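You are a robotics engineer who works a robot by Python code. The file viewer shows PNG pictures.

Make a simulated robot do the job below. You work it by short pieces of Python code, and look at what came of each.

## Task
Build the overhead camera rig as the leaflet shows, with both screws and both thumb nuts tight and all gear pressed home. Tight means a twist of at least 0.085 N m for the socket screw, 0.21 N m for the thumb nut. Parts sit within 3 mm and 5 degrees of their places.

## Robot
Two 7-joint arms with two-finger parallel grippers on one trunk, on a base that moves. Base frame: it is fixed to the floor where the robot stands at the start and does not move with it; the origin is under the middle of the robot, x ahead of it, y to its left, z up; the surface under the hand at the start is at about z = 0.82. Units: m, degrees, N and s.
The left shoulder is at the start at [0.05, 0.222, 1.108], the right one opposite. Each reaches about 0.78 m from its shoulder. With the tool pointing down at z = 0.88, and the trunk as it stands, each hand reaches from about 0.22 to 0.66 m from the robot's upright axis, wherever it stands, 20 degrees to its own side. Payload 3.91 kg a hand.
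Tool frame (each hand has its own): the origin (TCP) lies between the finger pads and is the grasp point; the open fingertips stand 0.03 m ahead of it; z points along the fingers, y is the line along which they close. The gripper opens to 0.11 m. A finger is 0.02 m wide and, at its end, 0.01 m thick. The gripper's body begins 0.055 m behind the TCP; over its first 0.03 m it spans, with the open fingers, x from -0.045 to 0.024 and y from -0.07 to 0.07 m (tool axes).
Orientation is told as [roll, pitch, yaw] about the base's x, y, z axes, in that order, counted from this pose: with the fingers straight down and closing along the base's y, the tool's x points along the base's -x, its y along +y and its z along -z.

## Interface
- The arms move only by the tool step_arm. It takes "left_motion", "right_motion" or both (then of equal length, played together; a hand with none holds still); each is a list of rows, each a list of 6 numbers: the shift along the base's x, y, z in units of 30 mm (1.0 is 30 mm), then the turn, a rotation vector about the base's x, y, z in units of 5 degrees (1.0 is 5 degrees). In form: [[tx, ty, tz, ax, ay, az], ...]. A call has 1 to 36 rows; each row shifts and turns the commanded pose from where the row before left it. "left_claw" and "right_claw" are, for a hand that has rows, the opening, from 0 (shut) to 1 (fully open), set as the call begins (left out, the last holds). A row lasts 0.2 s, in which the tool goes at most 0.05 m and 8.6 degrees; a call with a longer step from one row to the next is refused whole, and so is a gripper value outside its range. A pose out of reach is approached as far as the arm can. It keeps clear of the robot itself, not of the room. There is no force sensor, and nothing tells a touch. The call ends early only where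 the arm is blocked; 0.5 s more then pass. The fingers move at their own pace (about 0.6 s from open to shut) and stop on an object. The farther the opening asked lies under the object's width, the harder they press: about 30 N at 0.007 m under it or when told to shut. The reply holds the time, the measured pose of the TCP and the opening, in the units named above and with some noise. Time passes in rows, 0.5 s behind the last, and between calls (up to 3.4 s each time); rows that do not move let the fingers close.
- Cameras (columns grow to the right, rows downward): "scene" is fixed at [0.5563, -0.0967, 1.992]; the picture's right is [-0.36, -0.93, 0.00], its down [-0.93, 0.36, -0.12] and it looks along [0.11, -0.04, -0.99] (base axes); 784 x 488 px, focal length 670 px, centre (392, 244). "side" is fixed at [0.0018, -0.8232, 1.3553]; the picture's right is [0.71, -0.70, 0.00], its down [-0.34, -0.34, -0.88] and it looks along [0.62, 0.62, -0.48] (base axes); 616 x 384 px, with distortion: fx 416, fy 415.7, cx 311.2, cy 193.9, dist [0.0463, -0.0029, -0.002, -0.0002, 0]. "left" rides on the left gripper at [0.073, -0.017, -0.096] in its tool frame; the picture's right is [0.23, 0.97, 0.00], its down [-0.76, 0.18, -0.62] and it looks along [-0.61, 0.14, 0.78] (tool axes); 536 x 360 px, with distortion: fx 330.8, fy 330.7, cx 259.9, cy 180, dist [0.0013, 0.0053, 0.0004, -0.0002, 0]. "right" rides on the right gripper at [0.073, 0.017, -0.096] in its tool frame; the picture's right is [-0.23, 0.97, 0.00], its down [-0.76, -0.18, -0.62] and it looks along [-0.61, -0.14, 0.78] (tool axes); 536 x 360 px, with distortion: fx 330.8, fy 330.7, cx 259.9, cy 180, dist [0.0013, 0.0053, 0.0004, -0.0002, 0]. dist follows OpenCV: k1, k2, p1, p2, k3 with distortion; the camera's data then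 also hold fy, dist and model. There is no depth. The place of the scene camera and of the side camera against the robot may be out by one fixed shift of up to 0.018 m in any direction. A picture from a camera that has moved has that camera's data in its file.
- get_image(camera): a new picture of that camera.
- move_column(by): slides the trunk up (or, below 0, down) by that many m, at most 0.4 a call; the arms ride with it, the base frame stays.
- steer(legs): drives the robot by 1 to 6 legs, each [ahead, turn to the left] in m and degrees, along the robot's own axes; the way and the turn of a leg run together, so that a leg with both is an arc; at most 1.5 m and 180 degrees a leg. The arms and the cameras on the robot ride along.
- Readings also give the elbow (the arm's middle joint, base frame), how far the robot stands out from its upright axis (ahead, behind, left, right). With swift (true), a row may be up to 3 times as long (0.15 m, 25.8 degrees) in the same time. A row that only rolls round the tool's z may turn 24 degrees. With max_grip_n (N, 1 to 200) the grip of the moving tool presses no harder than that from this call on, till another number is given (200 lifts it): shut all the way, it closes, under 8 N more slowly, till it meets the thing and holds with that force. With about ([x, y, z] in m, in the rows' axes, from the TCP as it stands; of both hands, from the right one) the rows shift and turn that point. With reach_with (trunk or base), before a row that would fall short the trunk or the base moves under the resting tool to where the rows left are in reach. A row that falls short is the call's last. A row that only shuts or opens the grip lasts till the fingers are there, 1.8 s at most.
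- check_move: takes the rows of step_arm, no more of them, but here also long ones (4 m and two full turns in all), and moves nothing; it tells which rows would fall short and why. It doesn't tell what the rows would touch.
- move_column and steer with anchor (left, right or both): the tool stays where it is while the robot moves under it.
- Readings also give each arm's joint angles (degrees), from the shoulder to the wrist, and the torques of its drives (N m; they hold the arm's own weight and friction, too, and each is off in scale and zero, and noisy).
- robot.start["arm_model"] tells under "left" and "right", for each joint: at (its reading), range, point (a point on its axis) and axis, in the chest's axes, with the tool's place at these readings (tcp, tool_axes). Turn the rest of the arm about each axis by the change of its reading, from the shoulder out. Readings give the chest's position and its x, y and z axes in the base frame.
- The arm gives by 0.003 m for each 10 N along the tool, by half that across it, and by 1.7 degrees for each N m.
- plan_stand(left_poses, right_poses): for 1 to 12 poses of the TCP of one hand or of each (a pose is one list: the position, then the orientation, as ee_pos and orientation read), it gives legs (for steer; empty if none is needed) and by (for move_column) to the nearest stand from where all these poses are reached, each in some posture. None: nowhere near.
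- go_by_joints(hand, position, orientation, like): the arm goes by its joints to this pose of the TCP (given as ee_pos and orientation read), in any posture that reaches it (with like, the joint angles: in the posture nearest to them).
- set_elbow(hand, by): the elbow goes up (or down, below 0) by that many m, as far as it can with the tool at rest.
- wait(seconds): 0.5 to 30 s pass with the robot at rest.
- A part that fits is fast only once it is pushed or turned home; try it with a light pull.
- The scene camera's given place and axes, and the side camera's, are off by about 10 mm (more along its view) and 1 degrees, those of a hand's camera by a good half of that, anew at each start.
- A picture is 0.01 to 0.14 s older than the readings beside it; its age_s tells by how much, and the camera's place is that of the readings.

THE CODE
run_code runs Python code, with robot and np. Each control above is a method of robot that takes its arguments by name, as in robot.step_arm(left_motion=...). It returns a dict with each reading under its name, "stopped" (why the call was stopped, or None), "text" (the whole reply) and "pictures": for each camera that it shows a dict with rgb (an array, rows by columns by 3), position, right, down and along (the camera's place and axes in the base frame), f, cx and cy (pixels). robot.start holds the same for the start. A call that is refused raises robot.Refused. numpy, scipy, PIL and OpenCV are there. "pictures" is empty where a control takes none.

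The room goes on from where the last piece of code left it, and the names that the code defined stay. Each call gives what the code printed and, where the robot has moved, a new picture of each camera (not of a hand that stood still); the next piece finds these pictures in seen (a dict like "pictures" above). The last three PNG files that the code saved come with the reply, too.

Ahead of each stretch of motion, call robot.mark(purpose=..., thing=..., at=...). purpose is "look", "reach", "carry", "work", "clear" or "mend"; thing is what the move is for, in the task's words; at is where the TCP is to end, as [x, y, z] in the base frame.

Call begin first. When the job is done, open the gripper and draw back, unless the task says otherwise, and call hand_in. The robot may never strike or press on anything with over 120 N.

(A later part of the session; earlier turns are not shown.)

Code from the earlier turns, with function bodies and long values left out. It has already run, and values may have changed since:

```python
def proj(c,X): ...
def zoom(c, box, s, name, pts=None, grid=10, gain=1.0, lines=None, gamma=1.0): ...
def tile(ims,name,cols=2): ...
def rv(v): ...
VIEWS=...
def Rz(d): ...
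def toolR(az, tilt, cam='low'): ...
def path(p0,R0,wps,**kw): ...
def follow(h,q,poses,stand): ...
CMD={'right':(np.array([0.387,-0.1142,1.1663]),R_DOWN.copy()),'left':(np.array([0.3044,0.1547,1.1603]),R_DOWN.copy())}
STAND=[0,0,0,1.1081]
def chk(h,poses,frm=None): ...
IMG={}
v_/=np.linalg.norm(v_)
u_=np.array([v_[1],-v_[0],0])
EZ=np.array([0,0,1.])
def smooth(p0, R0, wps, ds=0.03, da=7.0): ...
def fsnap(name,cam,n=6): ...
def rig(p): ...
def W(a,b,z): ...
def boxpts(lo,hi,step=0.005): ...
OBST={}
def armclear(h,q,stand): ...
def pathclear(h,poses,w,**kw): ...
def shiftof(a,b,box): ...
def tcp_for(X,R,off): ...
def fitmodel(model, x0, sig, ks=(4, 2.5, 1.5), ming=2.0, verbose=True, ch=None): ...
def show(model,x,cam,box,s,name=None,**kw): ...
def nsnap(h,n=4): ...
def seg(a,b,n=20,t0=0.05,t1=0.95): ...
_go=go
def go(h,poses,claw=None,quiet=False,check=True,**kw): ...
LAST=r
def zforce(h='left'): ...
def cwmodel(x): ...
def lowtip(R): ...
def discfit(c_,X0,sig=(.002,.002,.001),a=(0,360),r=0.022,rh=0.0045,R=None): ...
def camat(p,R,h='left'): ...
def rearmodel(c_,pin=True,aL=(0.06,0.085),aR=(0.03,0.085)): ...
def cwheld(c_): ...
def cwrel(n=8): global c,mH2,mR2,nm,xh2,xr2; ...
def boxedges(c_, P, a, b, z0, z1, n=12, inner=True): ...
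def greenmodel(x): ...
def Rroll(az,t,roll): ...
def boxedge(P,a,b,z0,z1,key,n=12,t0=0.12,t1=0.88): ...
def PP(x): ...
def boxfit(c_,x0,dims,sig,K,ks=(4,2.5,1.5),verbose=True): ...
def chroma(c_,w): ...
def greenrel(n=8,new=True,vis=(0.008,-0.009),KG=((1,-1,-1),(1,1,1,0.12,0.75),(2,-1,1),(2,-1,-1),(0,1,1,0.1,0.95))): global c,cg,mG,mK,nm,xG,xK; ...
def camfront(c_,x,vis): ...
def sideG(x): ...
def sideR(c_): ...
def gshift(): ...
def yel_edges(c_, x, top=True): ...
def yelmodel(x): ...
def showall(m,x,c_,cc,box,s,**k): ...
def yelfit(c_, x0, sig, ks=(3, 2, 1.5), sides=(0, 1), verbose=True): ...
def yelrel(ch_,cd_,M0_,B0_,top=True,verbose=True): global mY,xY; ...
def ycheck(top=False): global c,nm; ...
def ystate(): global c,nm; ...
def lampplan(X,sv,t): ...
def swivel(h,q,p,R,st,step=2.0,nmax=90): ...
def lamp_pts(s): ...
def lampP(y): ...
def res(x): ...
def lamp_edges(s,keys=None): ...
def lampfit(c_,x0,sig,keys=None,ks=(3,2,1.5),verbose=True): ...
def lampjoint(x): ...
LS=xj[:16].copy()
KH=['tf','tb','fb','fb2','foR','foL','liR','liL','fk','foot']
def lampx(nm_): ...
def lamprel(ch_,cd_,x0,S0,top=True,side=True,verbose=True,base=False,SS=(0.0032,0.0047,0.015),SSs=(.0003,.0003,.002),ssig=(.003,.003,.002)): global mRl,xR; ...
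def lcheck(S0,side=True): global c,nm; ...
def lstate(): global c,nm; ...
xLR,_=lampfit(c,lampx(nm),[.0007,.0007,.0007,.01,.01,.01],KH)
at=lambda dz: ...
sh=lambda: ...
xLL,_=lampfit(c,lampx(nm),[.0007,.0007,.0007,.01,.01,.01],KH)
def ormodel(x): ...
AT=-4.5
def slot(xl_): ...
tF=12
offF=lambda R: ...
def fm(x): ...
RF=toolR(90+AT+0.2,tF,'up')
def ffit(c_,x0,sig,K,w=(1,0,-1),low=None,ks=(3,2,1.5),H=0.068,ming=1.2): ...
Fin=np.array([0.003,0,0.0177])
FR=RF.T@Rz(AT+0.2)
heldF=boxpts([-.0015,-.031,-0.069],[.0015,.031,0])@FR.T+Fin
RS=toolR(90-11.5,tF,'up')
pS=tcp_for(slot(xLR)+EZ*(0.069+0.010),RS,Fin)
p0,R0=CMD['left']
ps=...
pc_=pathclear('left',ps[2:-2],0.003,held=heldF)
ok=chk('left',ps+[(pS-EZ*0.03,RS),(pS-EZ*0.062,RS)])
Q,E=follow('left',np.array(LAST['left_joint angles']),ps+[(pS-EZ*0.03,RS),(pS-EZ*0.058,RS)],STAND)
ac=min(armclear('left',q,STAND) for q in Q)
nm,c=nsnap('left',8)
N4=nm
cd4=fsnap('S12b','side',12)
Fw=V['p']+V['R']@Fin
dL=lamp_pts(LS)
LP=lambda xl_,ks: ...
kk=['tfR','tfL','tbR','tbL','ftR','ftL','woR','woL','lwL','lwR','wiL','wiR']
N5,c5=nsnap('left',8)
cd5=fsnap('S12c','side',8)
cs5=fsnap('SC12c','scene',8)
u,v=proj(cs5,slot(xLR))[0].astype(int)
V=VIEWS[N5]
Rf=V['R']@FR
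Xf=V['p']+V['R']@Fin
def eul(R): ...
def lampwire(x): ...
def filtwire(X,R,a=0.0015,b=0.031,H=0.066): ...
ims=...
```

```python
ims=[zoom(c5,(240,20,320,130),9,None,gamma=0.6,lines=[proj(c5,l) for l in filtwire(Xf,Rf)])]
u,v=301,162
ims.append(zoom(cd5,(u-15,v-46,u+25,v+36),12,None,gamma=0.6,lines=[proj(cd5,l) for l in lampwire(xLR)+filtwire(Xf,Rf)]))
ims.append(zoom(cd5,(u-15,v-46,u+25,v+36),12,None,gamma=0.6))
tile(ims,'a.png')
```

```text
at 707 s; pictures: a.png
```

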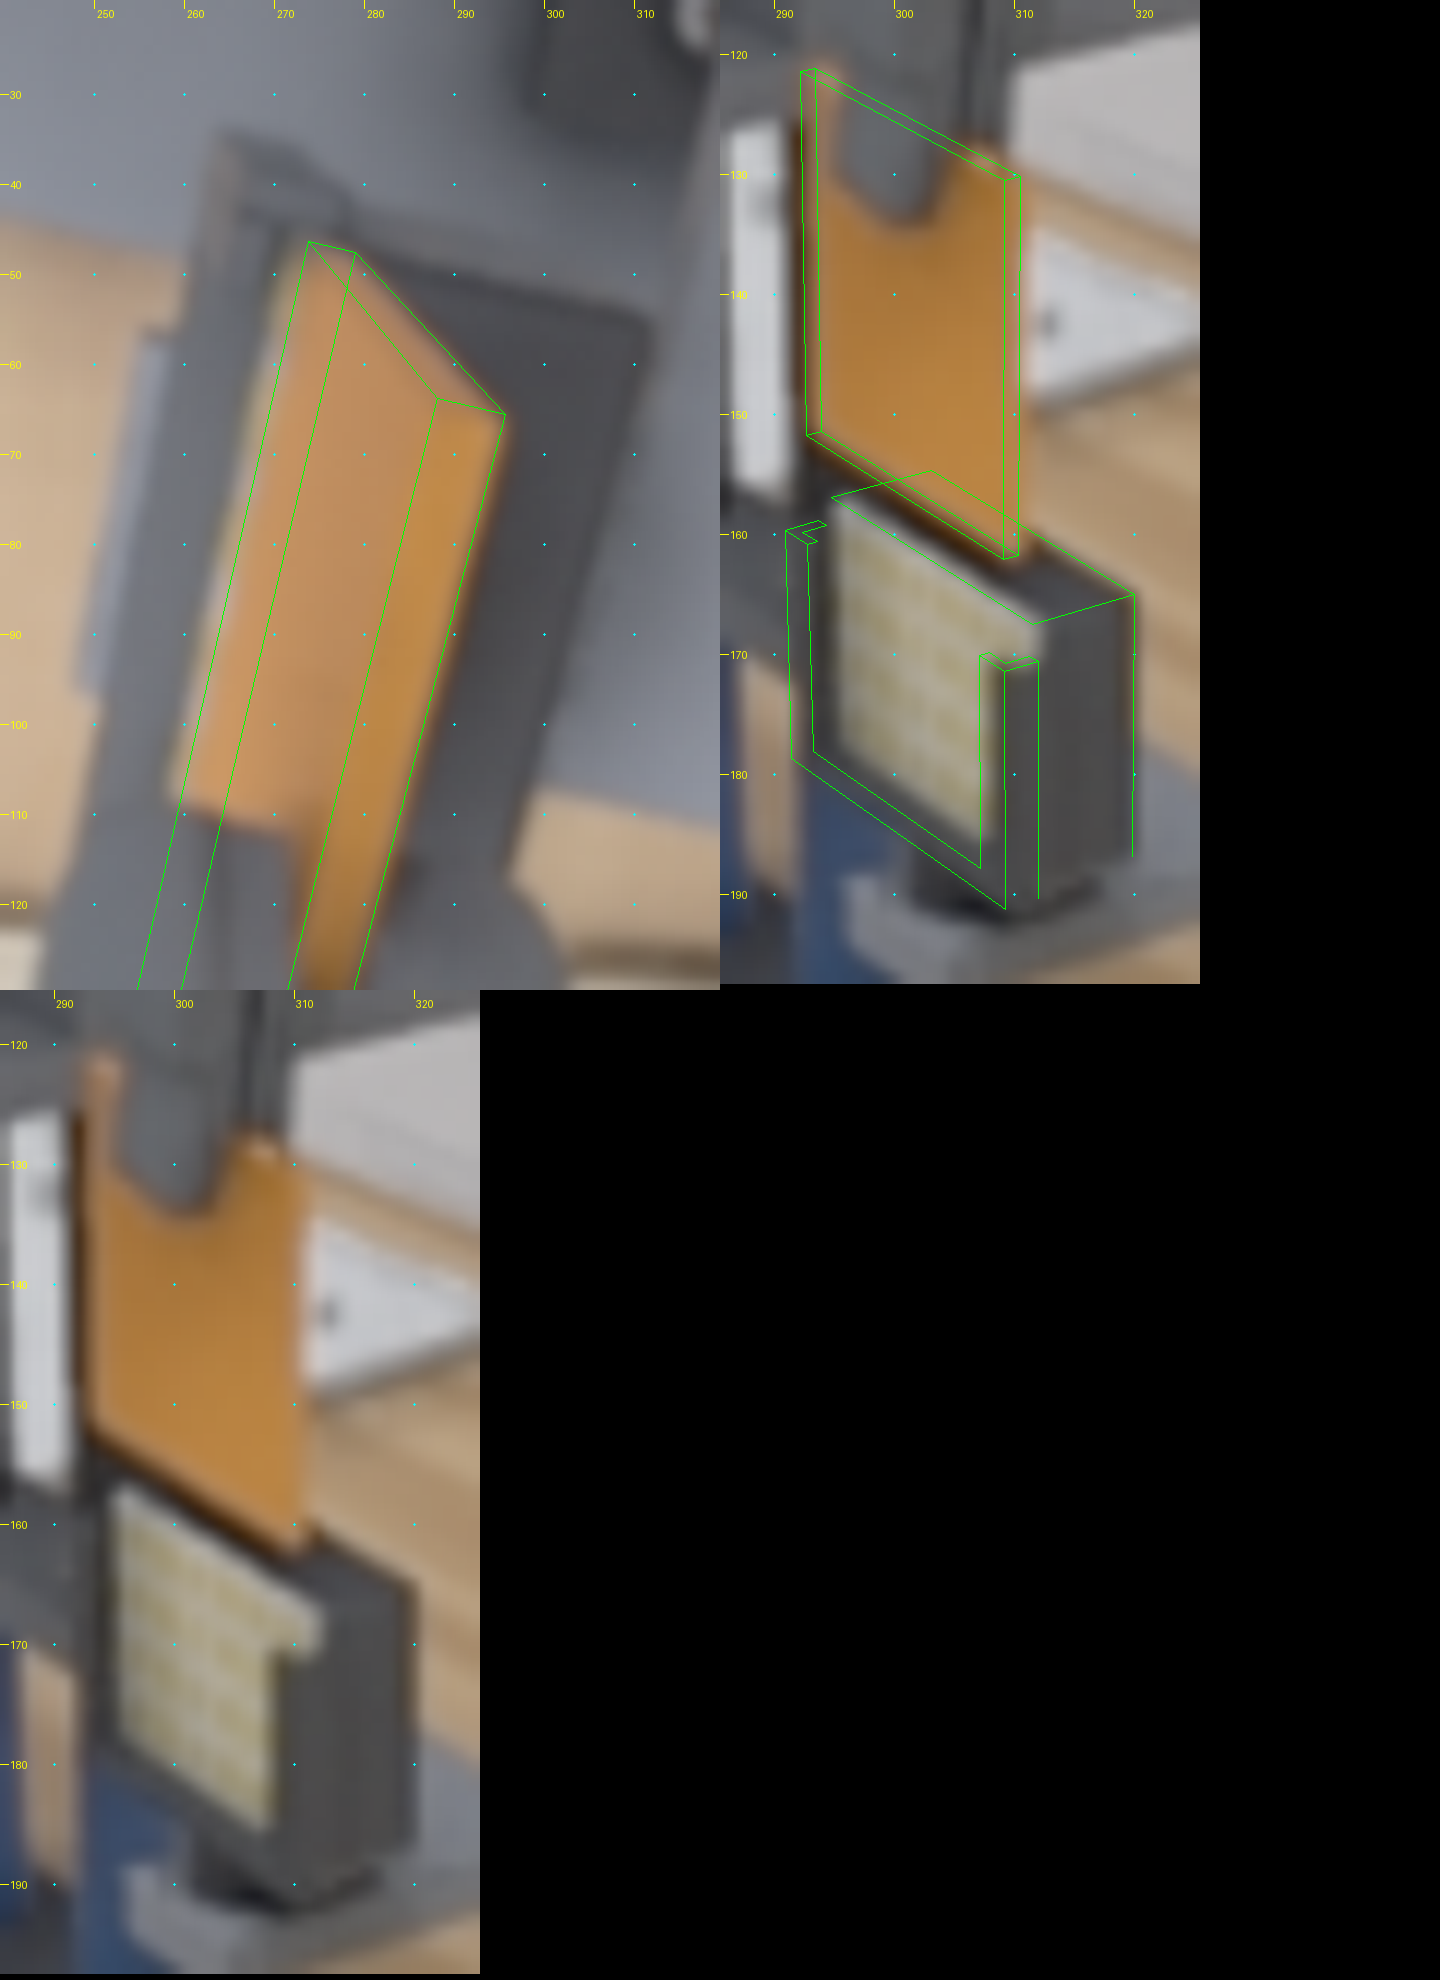

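```python
def fslot(ch_,cd_,xl0,Xf0,Rf0,w=(1,0,-1),H=0.066,side=True,tag='a.png',box=(240,20,320,130),sbox=None,hb=True):
    cc=chroma(ch_,w) if w is not None else ch_
    A,B,Hh,F,Bo,Bi,Zt,Hb,Fb,t,Bl,tf,fa,fr,Ht,led=LS
    def m(x):
        P=PP(x[:6]); Q=PP(x[6:12]); s=x[12:15]; Hf=x[15]; a=0.0015; b=0.031
        out=[(ch_,seg(P(A,0.030),P(A,-0.002),14,0.02,0.98),0),(ch_,seg(P(-0.004,B),P(A,B),10,.1,.9),0),(ch_,seg(P(-F,Bo,-Hb),P(-F,0.018,-Hb),8,.1,.9),0),(ch_,seg(P(-F,-0.018,-Hb),P(-F,-0.028,-Hb),6,.1,.9),0)]
        out+=[(ch_,seg(Q(a,b,0),Q(a,0.004,0),14,.08,.9),0),(ch_,seg(Q(a,b,0),Q(a,b,-Hf),14,.1,.85),0)]
        if hb: out+=[(cc,seg(Q(-a,b,-Hf),Q(-a,-0.005,-Hf),14,.1,.9),0)]
        if side:
            out+=[(cd_,s+seg(P(-A-led,-0.026,-0.001),P(-A-led,0.026,-0.001),12),0),(cd_,s+seg(P(-F,-Bl,-0.040),P(-F,-Bl,-0.010),10),0),(cd_,s+seg(P(A,-B,-0.003),P(A,-B,-0.028),10),0),(cd_,s+seg(P(A,-B,0),P(A,-0.005,0),8,.1,.9),0)]
            out+=[(cd_,s+seg(Q(-a,b,-Hf),Q(-a,-b,-Hf),12,.1,.9),0),(cd_,s+seg(Q(-a,b,-0.012),Q(-a,b,-Hf),12,.1,.9),0),(cd_,s+seg(Q(a,-b,-0.012),Q(a,-b,-0.040),10,.1,.9),0)]
        return out
    x0=np.r_[xl0,Xf0,eul(Rf0),0,0,0,H]
    x=fitmodel(m,x0,[.001,.001,.0005,.005,.003,.003,.0006,.0012,.001,.006,.006,.012,.0015,.0015,.0015,.002],ks=(3,2,1.3),ming=1.0)
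    Rl=Rz(np.degrees(x[3])); Q=PP(x[6:12])
    rel=lambda X:((X-x[:3])@Rl*1000).round(2)
    print('lamp',rig(x[:3]),np.degrees(x[3:6]).round(2),'filter top',rig(x[6:9]),np.degrees(x[9:12]).round(2),'H %.1f'%(x[15]*1000),'side',(x[12:15]*1000).round(2))
    print('bottom rel lamp',rel(Q(0,0,-x[15])),'L',rel(Q(0,0.031,-x[15])),'R',rel(Q(0,-0.031,-x[15])),'top',rel(Q(0,0,0)))
    ims=[showall(m,x,ch_,cc,box,9,gamma=0.6)]
    if side:
        u,v=proj(cd_,slot(xl0))[0].astype(int); ims.append(show(m,x,cd_,(u-15,v-46,u+25,v+36),12,gamma=0.6))
    tile(ims,tag); return x
xs5=fslot(c5,cd5,xLR,Xf,Rf)
xs5b=fslot(c5,cd5,xLR,Xf,Rf,hb=False,tag='b.png')
xs5c=fslot(c5,cd5,xLR,Xf,Rf,hb=False,side=False,tag='c.png')
```

```text
fit n 136 / 154 inl 136 med 0.09 sd [0.13 0.11 0.56 4.05 2.64 2.97 0.16 0.18 0.88 4.96 2.94 4.34 1.38 1.32 1.13 1.14]
lamp [ -41.82 -143.47  174.84] [-11.21  -0.08  -0.12] filter top [ -55.25 -143.04  253.38] [-12.07   0.36   0.05] H 68.6 side [1.03 0.01 2.94]
bottom rel lamp [-13.85   0.63   9.97] L [-13.38  31.63  10.  ] R [-14.32 -30.37   9.94] top [-13.42   0.56  78.54]
fit n 127 / 140 inl 120 med 0.14 sd [ 0.15  0.12  0.72  4.28  2.58  3.    0.23  0.24  1.22  8.97 11.86  9.05  1.52  1.43  1.29  1.69]
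lamp [ -41.88 -143.44  174.95] [-11.31  -0.1   -0.1 ] filter top [ -54.97 -142.73  253.03] [-11.05   4.09   1.86] H 72.6 side [ 0.99 -0.43  2.86]
bottom rel lamp [-18.26   3.16   5.7 ] L [-18.33  34.14   6.71] R [-18.2  -27.83   4.7 ] top [-13.08   0.82  78.07]
fit n 66 / 66 inl 66 med 0.07 sd [0.13 0.11 0.49 4.37 2.64 3.   0.18 0.19 0.97 5.21 5.76 5.28 1.5  1.5  1.5  2.  ]
lamp [ -41.83 -143.47  174.74] [-11.3   -0.08  -0.11] filter top [ -55.23 -143.03  253.47] [-11.99   0.39   0.08] H 66.0 side [0. 0. 0.]
bottom rel lamp [-13.84   0.64  12.73] L [-13.47  31.64  12.78] R [-14.22 -30.35  12.69] top [-13.4    0.55  78.73]
at 707 s; pictures: a.png, b.png, c.png
```

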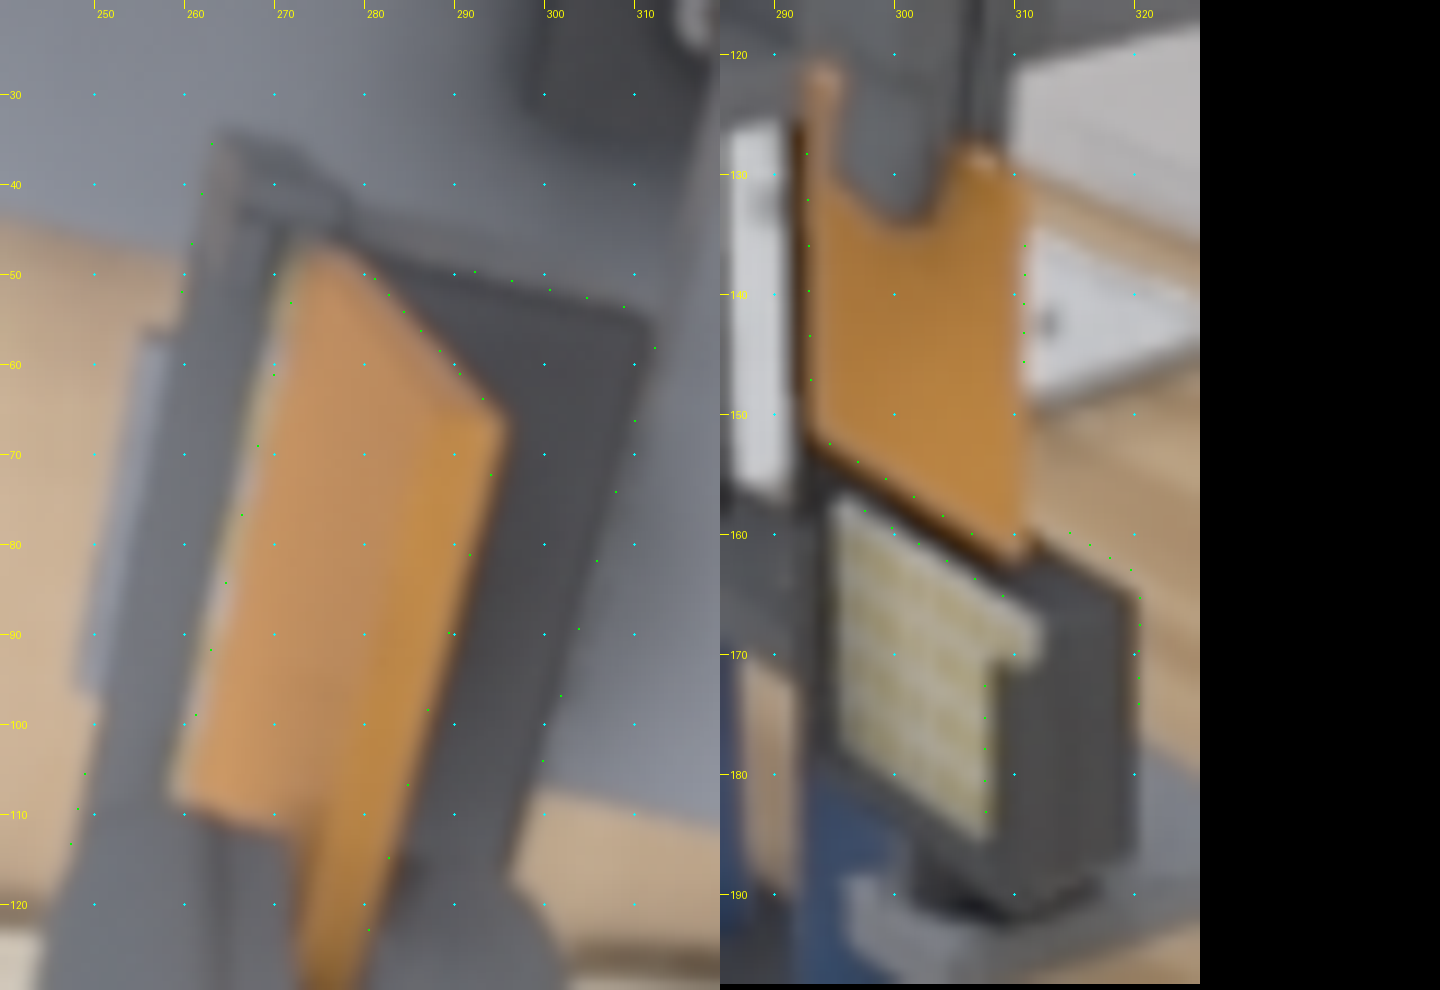

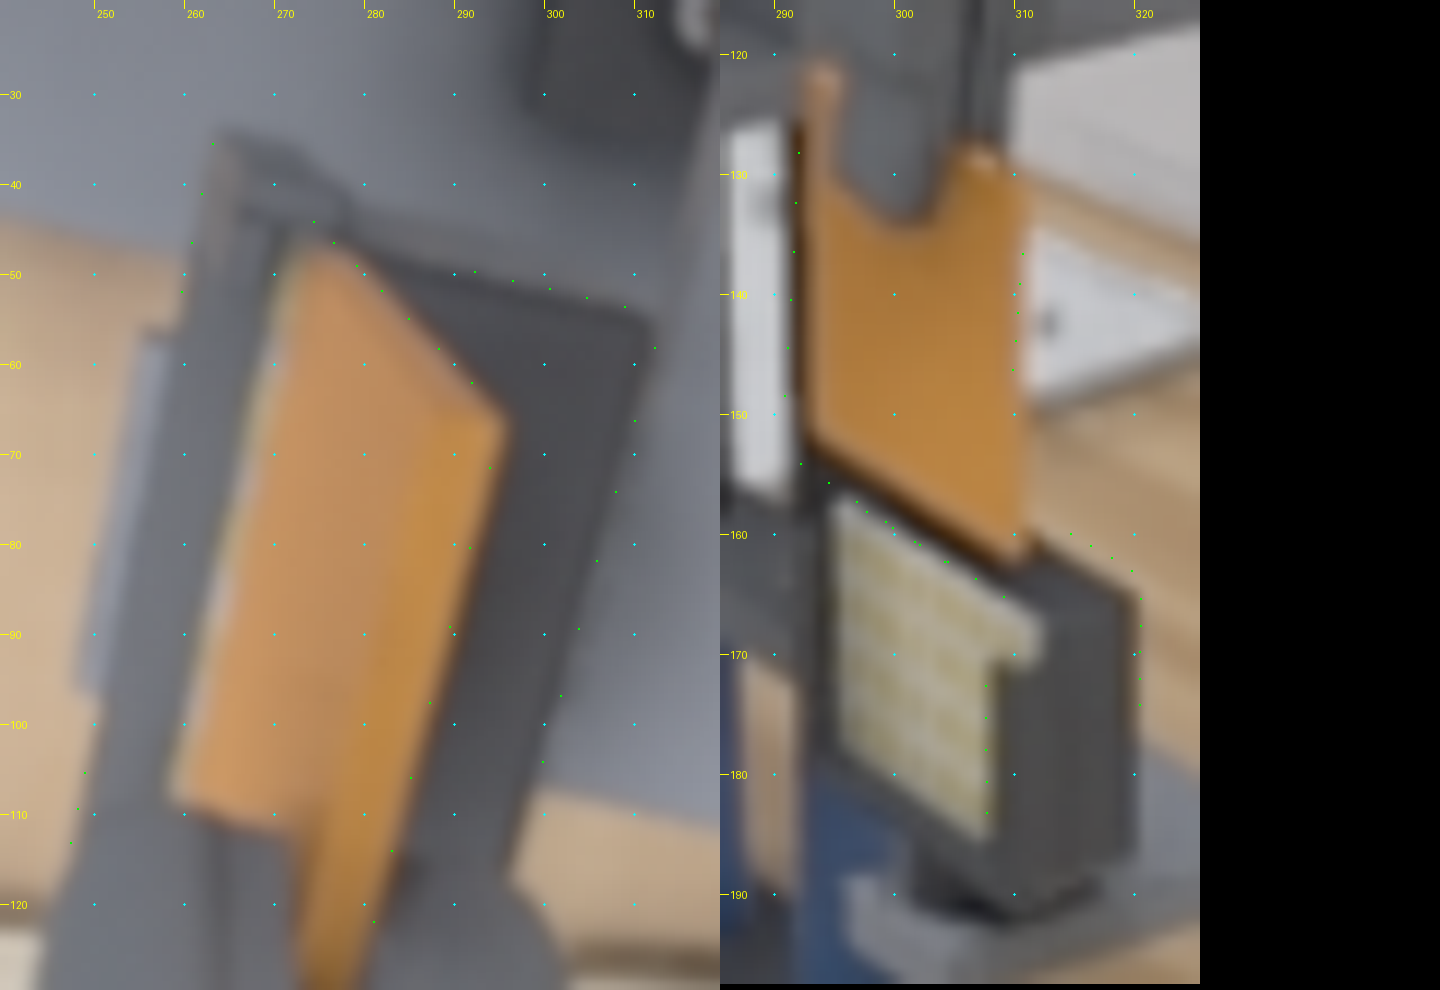

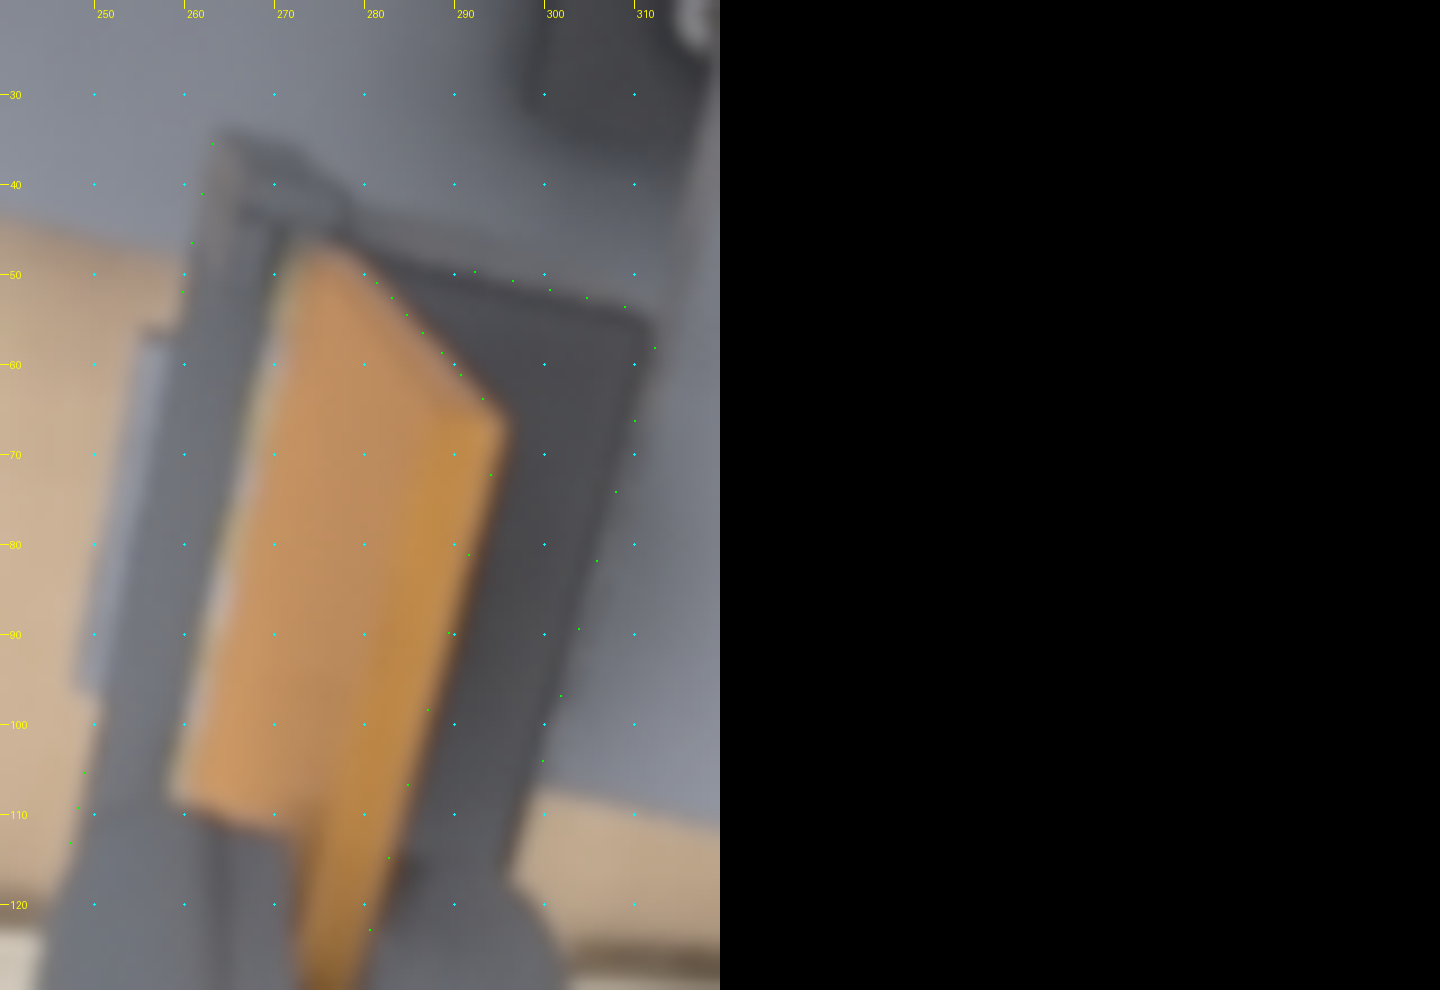

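```python
F0=zforce()
p0,R0=CMD['left']
Bt=p0+R0@Fin-EZ*0.068
R1=Rz(0.6)@R0
R1=rv(v_*np.radians(-0.25))@R1 if False else R1
off=(Bt-p0)@R0
B1=Bt-u_*0.00025-v_*0.0005
pA=tcp_for(B1-EZ*0.004,R1,off); pB=tcp_for(B1-EZ*0.0125,R1,off)
robot.mark(purpose='carry',thing='orange filter',at=list(pB-EZ*0.043))
ps=path(p0,R0,[(pA,R1),(pB,R1)],ds=0.004)
print(len(ps))
go('left',ps+[ps[-1]],check=False)
N6,c6=nsnap('left',8); cd6=fsnap('S12d','side',8); V=VIEWS[N6]
print('zerr',(V['p']-CMD['left'][0]).round(4),'dF',(zforce()-F0).round(1),'slip',shiftof(IMG[N5],IMG[N6],(272,95,283,135)).round(2))
xs6=fslot(c6,cd6,xLR,V['p']+V['R']@Fin,V['R']@FR,H=0.068)
```

```text
5
t=708.2 left cmd [ 0.5504 -0.2749  1.0892] meas-cmd [ 1.8 -0.2  0.3] [ 0.08  0.38 -0.62] fk-cmd [1.5 0.5 1.3] [ 0.17  0.33 -0.56] open 0.0021
   q [-45.9 140.4  40.5  82.9 123.  -91.  -11.4] tau [11.32, 2.74, 4.9, -3.78, -0.17, -0.16, 0.0] chest z 1.165 stopped: None
L223 cam-cmd [-0.6  1.9 -0.5] [ 0.23  0.45 -0.5 ]
zerr [0.001  0.0007 0.0004] dF [ 0.7 -0.3 -0.4] slip [-0.04  0.17]
fit n 142 / 154 inl 140 med 0.12 sd [0.15 0.11 0.48 3.86 3.81 2.97 0.21 0.23 1.45 4.15 4.13 5.07 1.21 1.18 0.9  1.59]
lamp [ -41.42 -143.24  174.65] [-11.46   0.18  -0.11] filter top [ -55.15 -143.19  242.26] [-11.48   0.56   0.27] H 65.3 side [ 0.74 -0.43 -0.41]
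bottom rel lamp [-14.37   0.43   2.34] L [-14.35  31.43   2.49] R [-14.38 -30.57   2.2 ] top [-13.73   0.13  67.61]
at 708 s; pictures: scene, left, side, a.png
```

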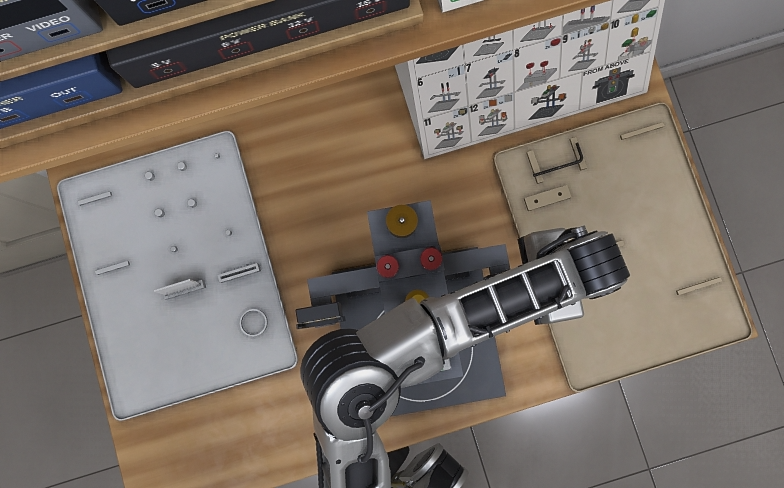

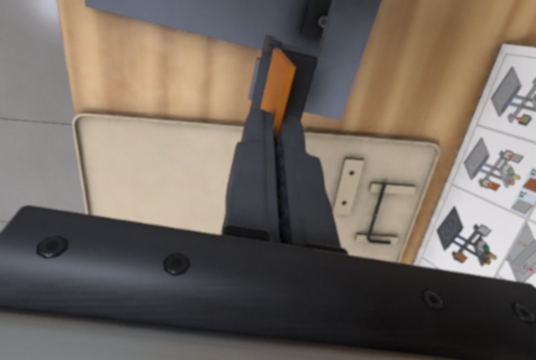

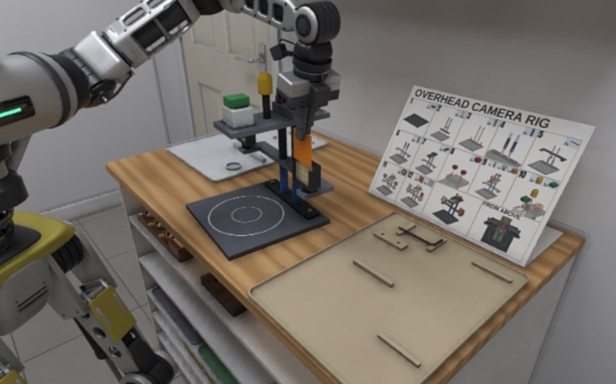

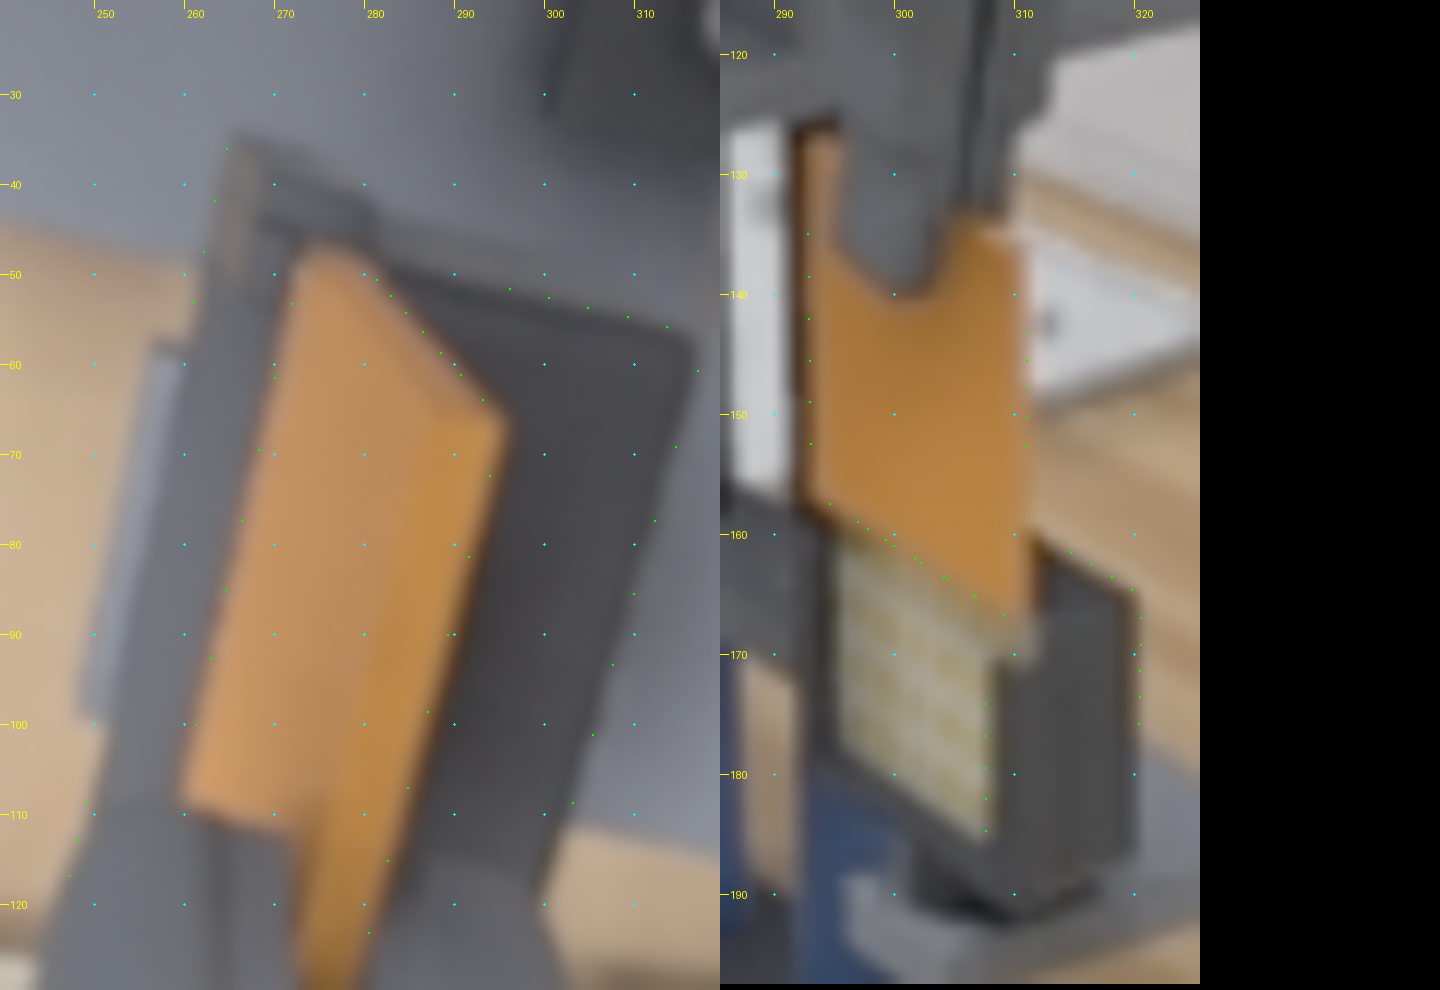

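```python
p0,R0=CMD['left']
pB=p0+u_*0.0001-v_*0.0003-EZ*0.012
ps=path(p0,R0,[(pB+EZ*0.009,R0),(pB,R0)],ds=0.003)
go('left',ps+[ps[-1]],check=False)
N7,c7=nsnap('left',8); cd7=fsnap('S12e','side',8); V=VIEWS[N7]
print('zerr',(V['p']-CMD['left'][0]).round(4),'dF',(zforce()-F0).round(1),'slip',shiftof(IMG[N5],IMG[N7],(272,95,283,135)).round(2))
tile([zoom(c7,(240,20,330,130),9,None,gamma=0.6),zoom(cd7,(286,116,326,198),12,None,gamma=0.6)],'a.png')
```

```text
t=709.6 left cmd [ 0.5504 -0.2752  1.0772] meas-cmd [ 0.6 -0.5 -1.6] [ 0.08  0.38 -0.62] fk-cmd [1.5 0.3 0. ] [ 0.21  0.41 -0.43] open 0.0021
   q [-47.1 140.2  40.1  83.6 122.5 -89.3 -10.9] tau [11.51, 3.01, 4.85, -3.84, -0.17, -0.13, 0.0] chest z 1.165 stopped: None
L224 cam-cmd [ 0.1  0.9 -1. ] [ 0.27  0.38 -0.61]
zerr [ 0.0008  0.0002 -0.0008] dF [ 0.7 -0.7 -0.2] slip [-0.05  0.24]
at 710 s; pictures: scene, left, side, a.png
```

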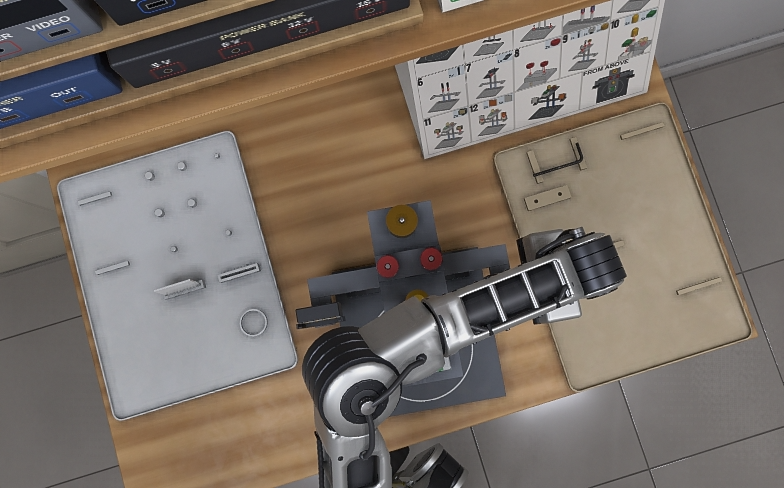

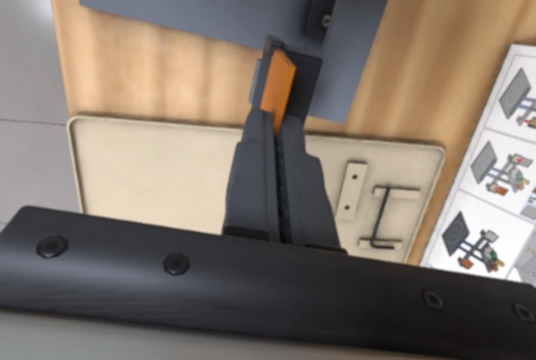

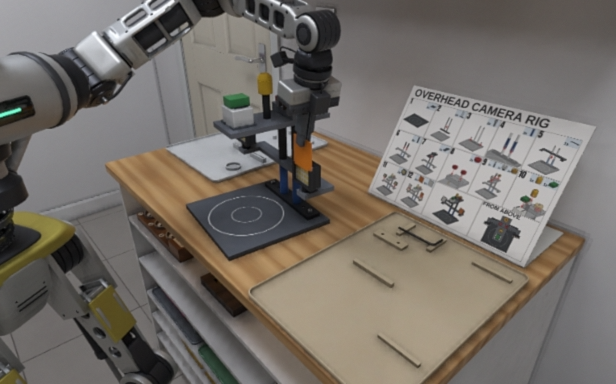

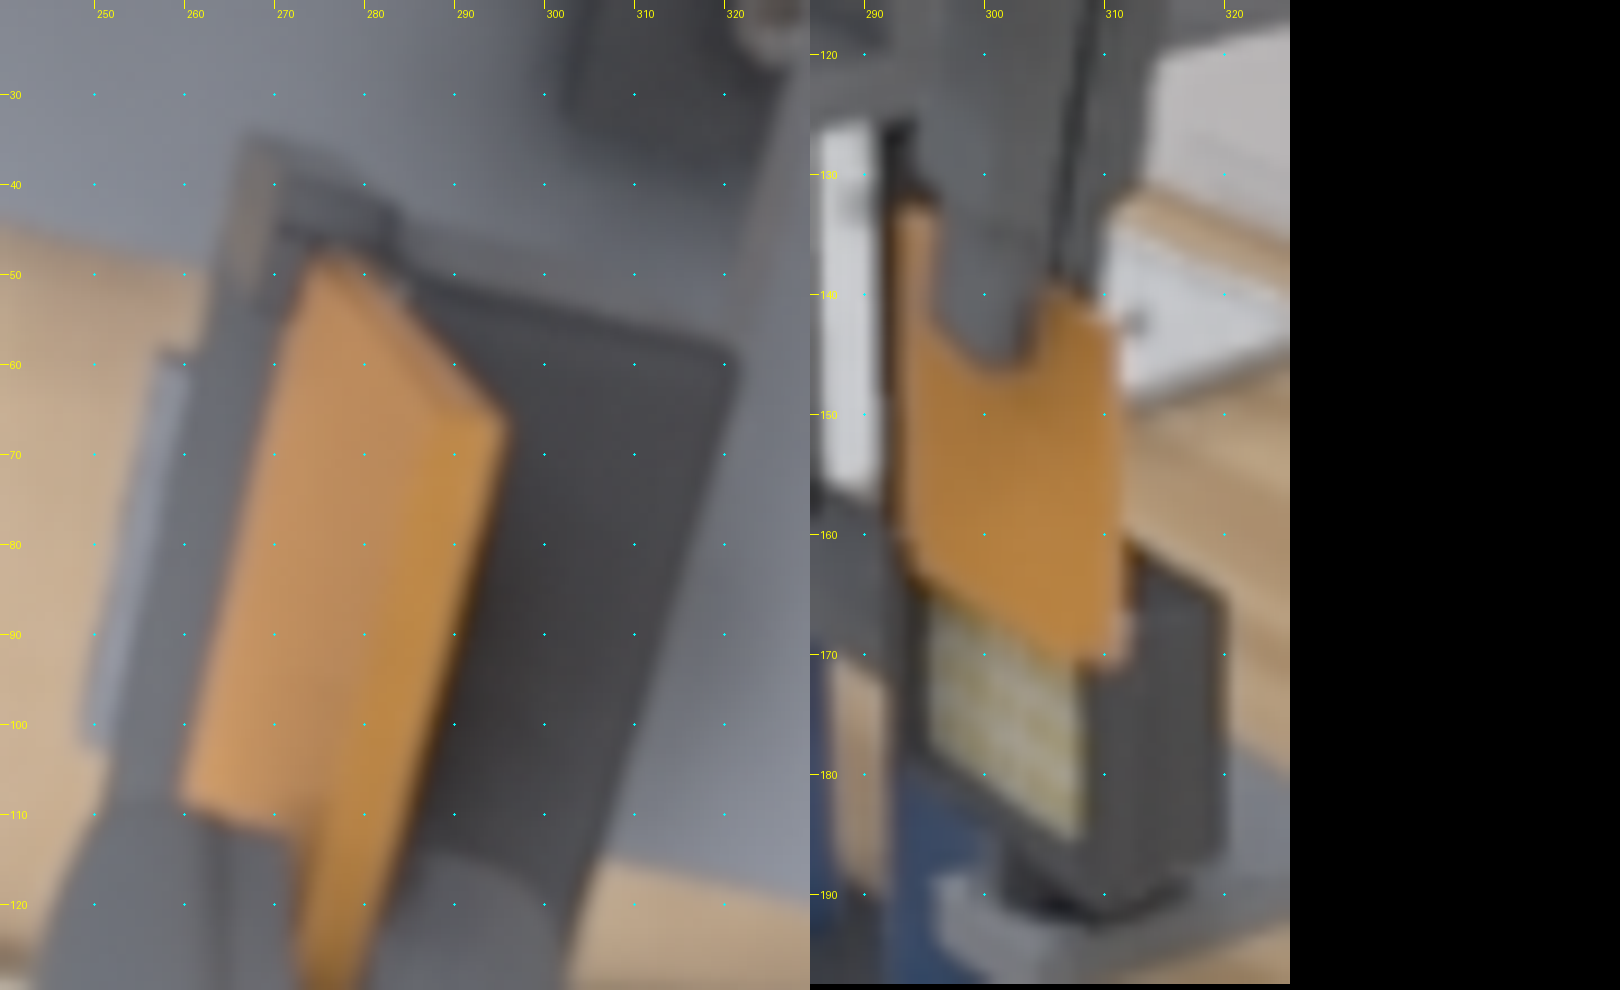

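```python
p0,R0=CMD['left']
pB=p0-EZ*0.035
ps=path(p0,R0,[(pB+EZ*0.005,R0,dict(ds=0.006)),(pB,R0,dict(ds=0.0025))])
print(list(OBST))
print(pathclear('left',ps+[(pB-EZ*0.005,R0)],0.003))
```

```text
['table', 'plate', 'foot', 'rodL', 'rodR', 'shelf', 'wall', 'leaflet', 'screwR', 'white', 'screwL', 'trayL', 'blueR', 'blueL', 'bar', 'barAL', 'studL', 'barAR', 'studR', 'blkR', 'blkL', 'headplate', 'headblock', 'headpin', 'headstud', 'pocket', 'nutR', 'rest', 'nutL', 'mast', 'camera', 'cwOn', 'greenOn', 'beaconOn', 'lampR', 'lampL']
((-0.0003, 'finger', 'lampR'), 8)
at 710 s; pictures: none, as the robot has not moved
```

```python
print(pathclear('left',ps,0.003,skip=('lampR',)))
go('left',ps+[ps[-1]],check=False)
N8,c8=nsnap('left',8); cd8=fsnap('S12f','side',8); V=VIEWS[N8]
print('zerr',(V['p']-CMD['left'][0]).round(4),'dF',(zforce()-F0).round(1),'slip',shiftof(IMG[N5],IMG[N8],(283,58,297,100)).round(2), 'top above lamp',(V['p']+V['R']@Fin-xLR[:3])[2])
tile([zoom(c8,(240,20,350,130),9,None,gamma=0.6),zoom(cd8,(286,116,326,198),12,None,gamma=0.6)],'a.png')
```

```text
((0.0517, 'cam', 'beaconOn'), 7)
t=711.5 left cmd [ 0.5504 -0.2752  1.0422] meas-cmd [-0.6  0.3 -0.8] [ 0.25  0.25 -0.54] fk-cmd [1.  1.4 0.5] [ 0.2   0.29 -0.55] open 0.0021
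   q [-50.  139.5  39.   86.  120.6 -84.7  -9.5] tau [12.21, 2.78, 4.8, -3.36, -0.06, -0.12, -0.01] chest z 1.165 stopped: None
L225 cam-cmd [0.1 3.1 1.6] [ 0.29  0.26 -0.58]
zerr [0.0001 0.0015 0.0004] dF [0.4 0.8 1.3] slip [0.19 0.13] top above lamp 0.01988755264652875
at 712 s; pictures: scene, left, side, a.png
```

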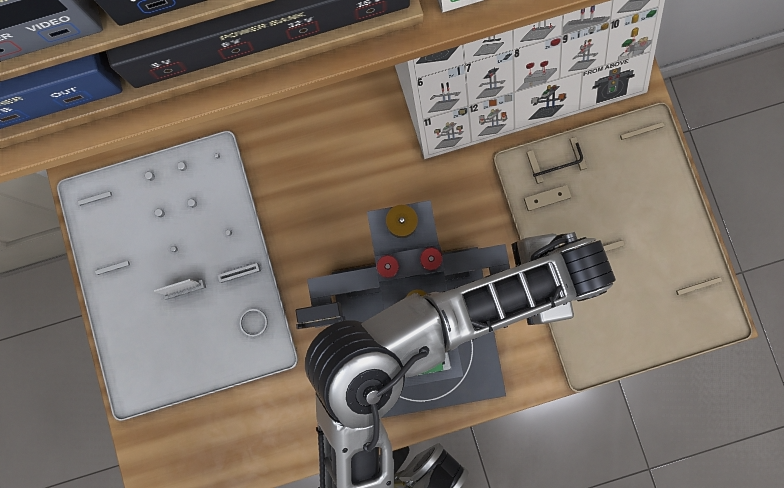

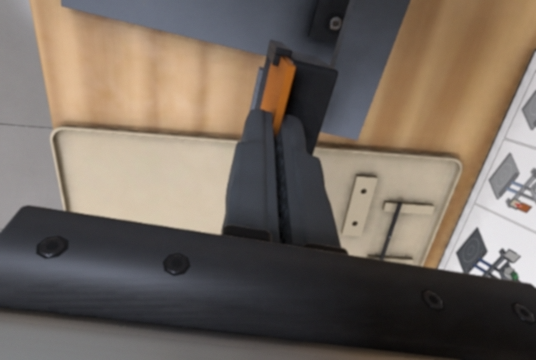

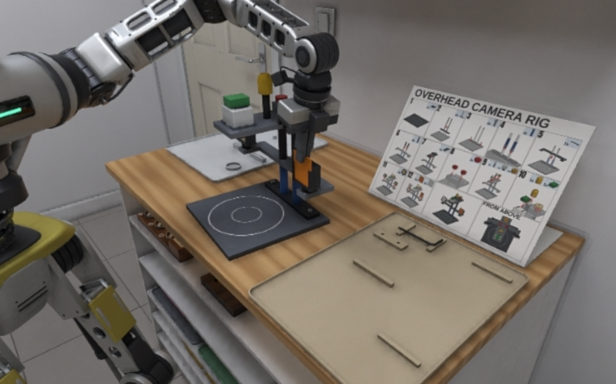

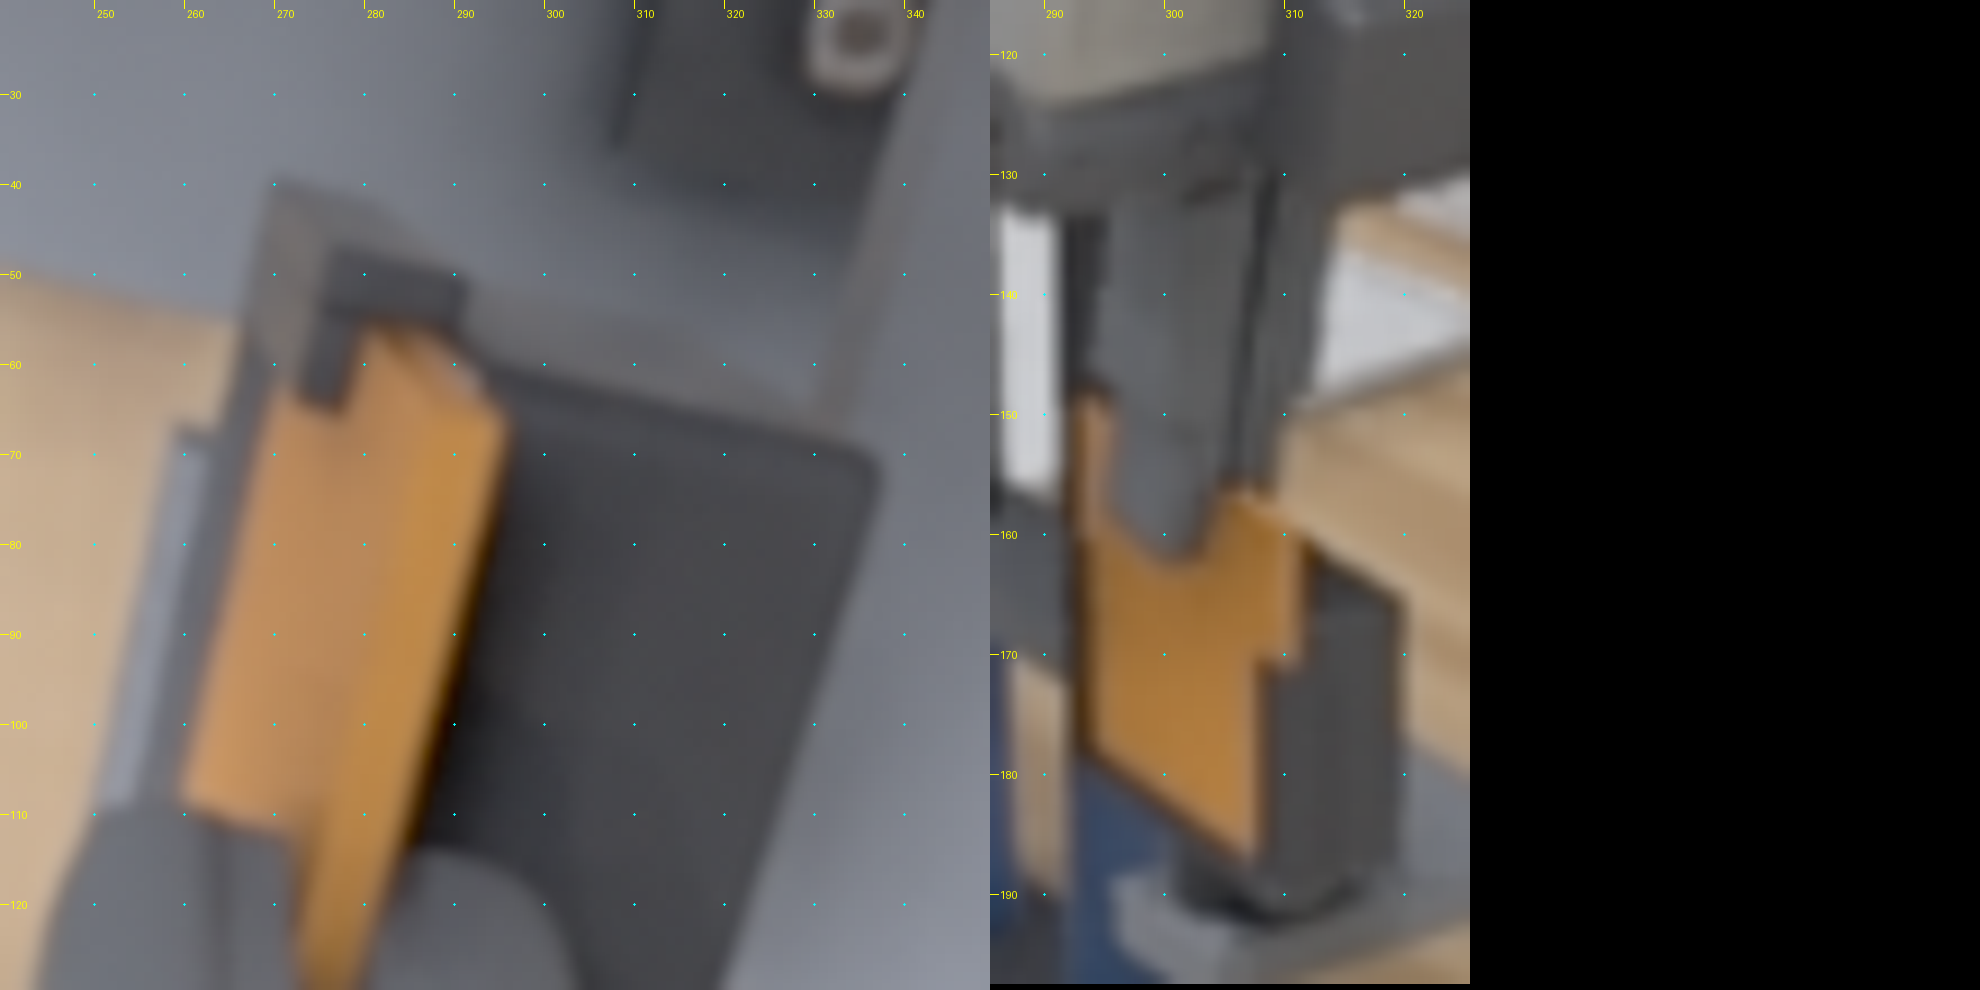

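```python
p0,R0=CMD['left']; pSeatF=p0.copy()
robot.mark(purpose='work',thing='orange filter',at=list(p0-EZ*0.002))
ps=[(p0-EZ*d,R0) for d in (0.002,0.004,0.006,0.006)]
_go('left',ps,None,True)
def fstate(ref,xl,box=(283,58,297,100),lbox=(300,55,345,110),base=None):
    nm,c=nsnap('left',8); V=VIEWS[nm]
    print('zerr',((V['p']-CMD['left'][0])*1000).round(1),'dF',(zforce()-F0).round(1),'slip',shiftof(IMG[ref],IMG[nm],box).round(2),'top above lamp %.1f'%(1000*(V['p']+V['R']@Fin-xl[:3])[2]), 'lamp shift', None if base is None else shiftof(IMG[base],IMG[nm],lbox).round(2))
    return nm,c
N9,c9=fstate(N5,xLR,base=N8); cd9=fsnap('S12g','side',8)
print('side filter',shiftof(IMG['S12f'],IMG['S12g'],(291,144,305,166)),'side lamp',shiftof(IMG['S12f'],IMG['S12g'],(303,168,335,200)))
tile([zoom(c9,(240,20,350,130),9,None,gamma=0.6),zoom(cd9,(286,116,326,198),12,None,gamma=0.6)],'a.png')
```

```text
L226 cam-cmd [-0.7  2.7  5.1] [ 0.08  0.12 -0.5 ]
zerr [0.2 1.  4.5] dF [ -0.3  -2.7 -10. ] slip [0.2  0.11] top above lamp 18.0 lamp shift [ 0.38 -0.09]
side filter [ 0.0162 -0.013 ] side lamp [0.2213 0.1243]
at 712 s; pictures: scene, side, a.png
```

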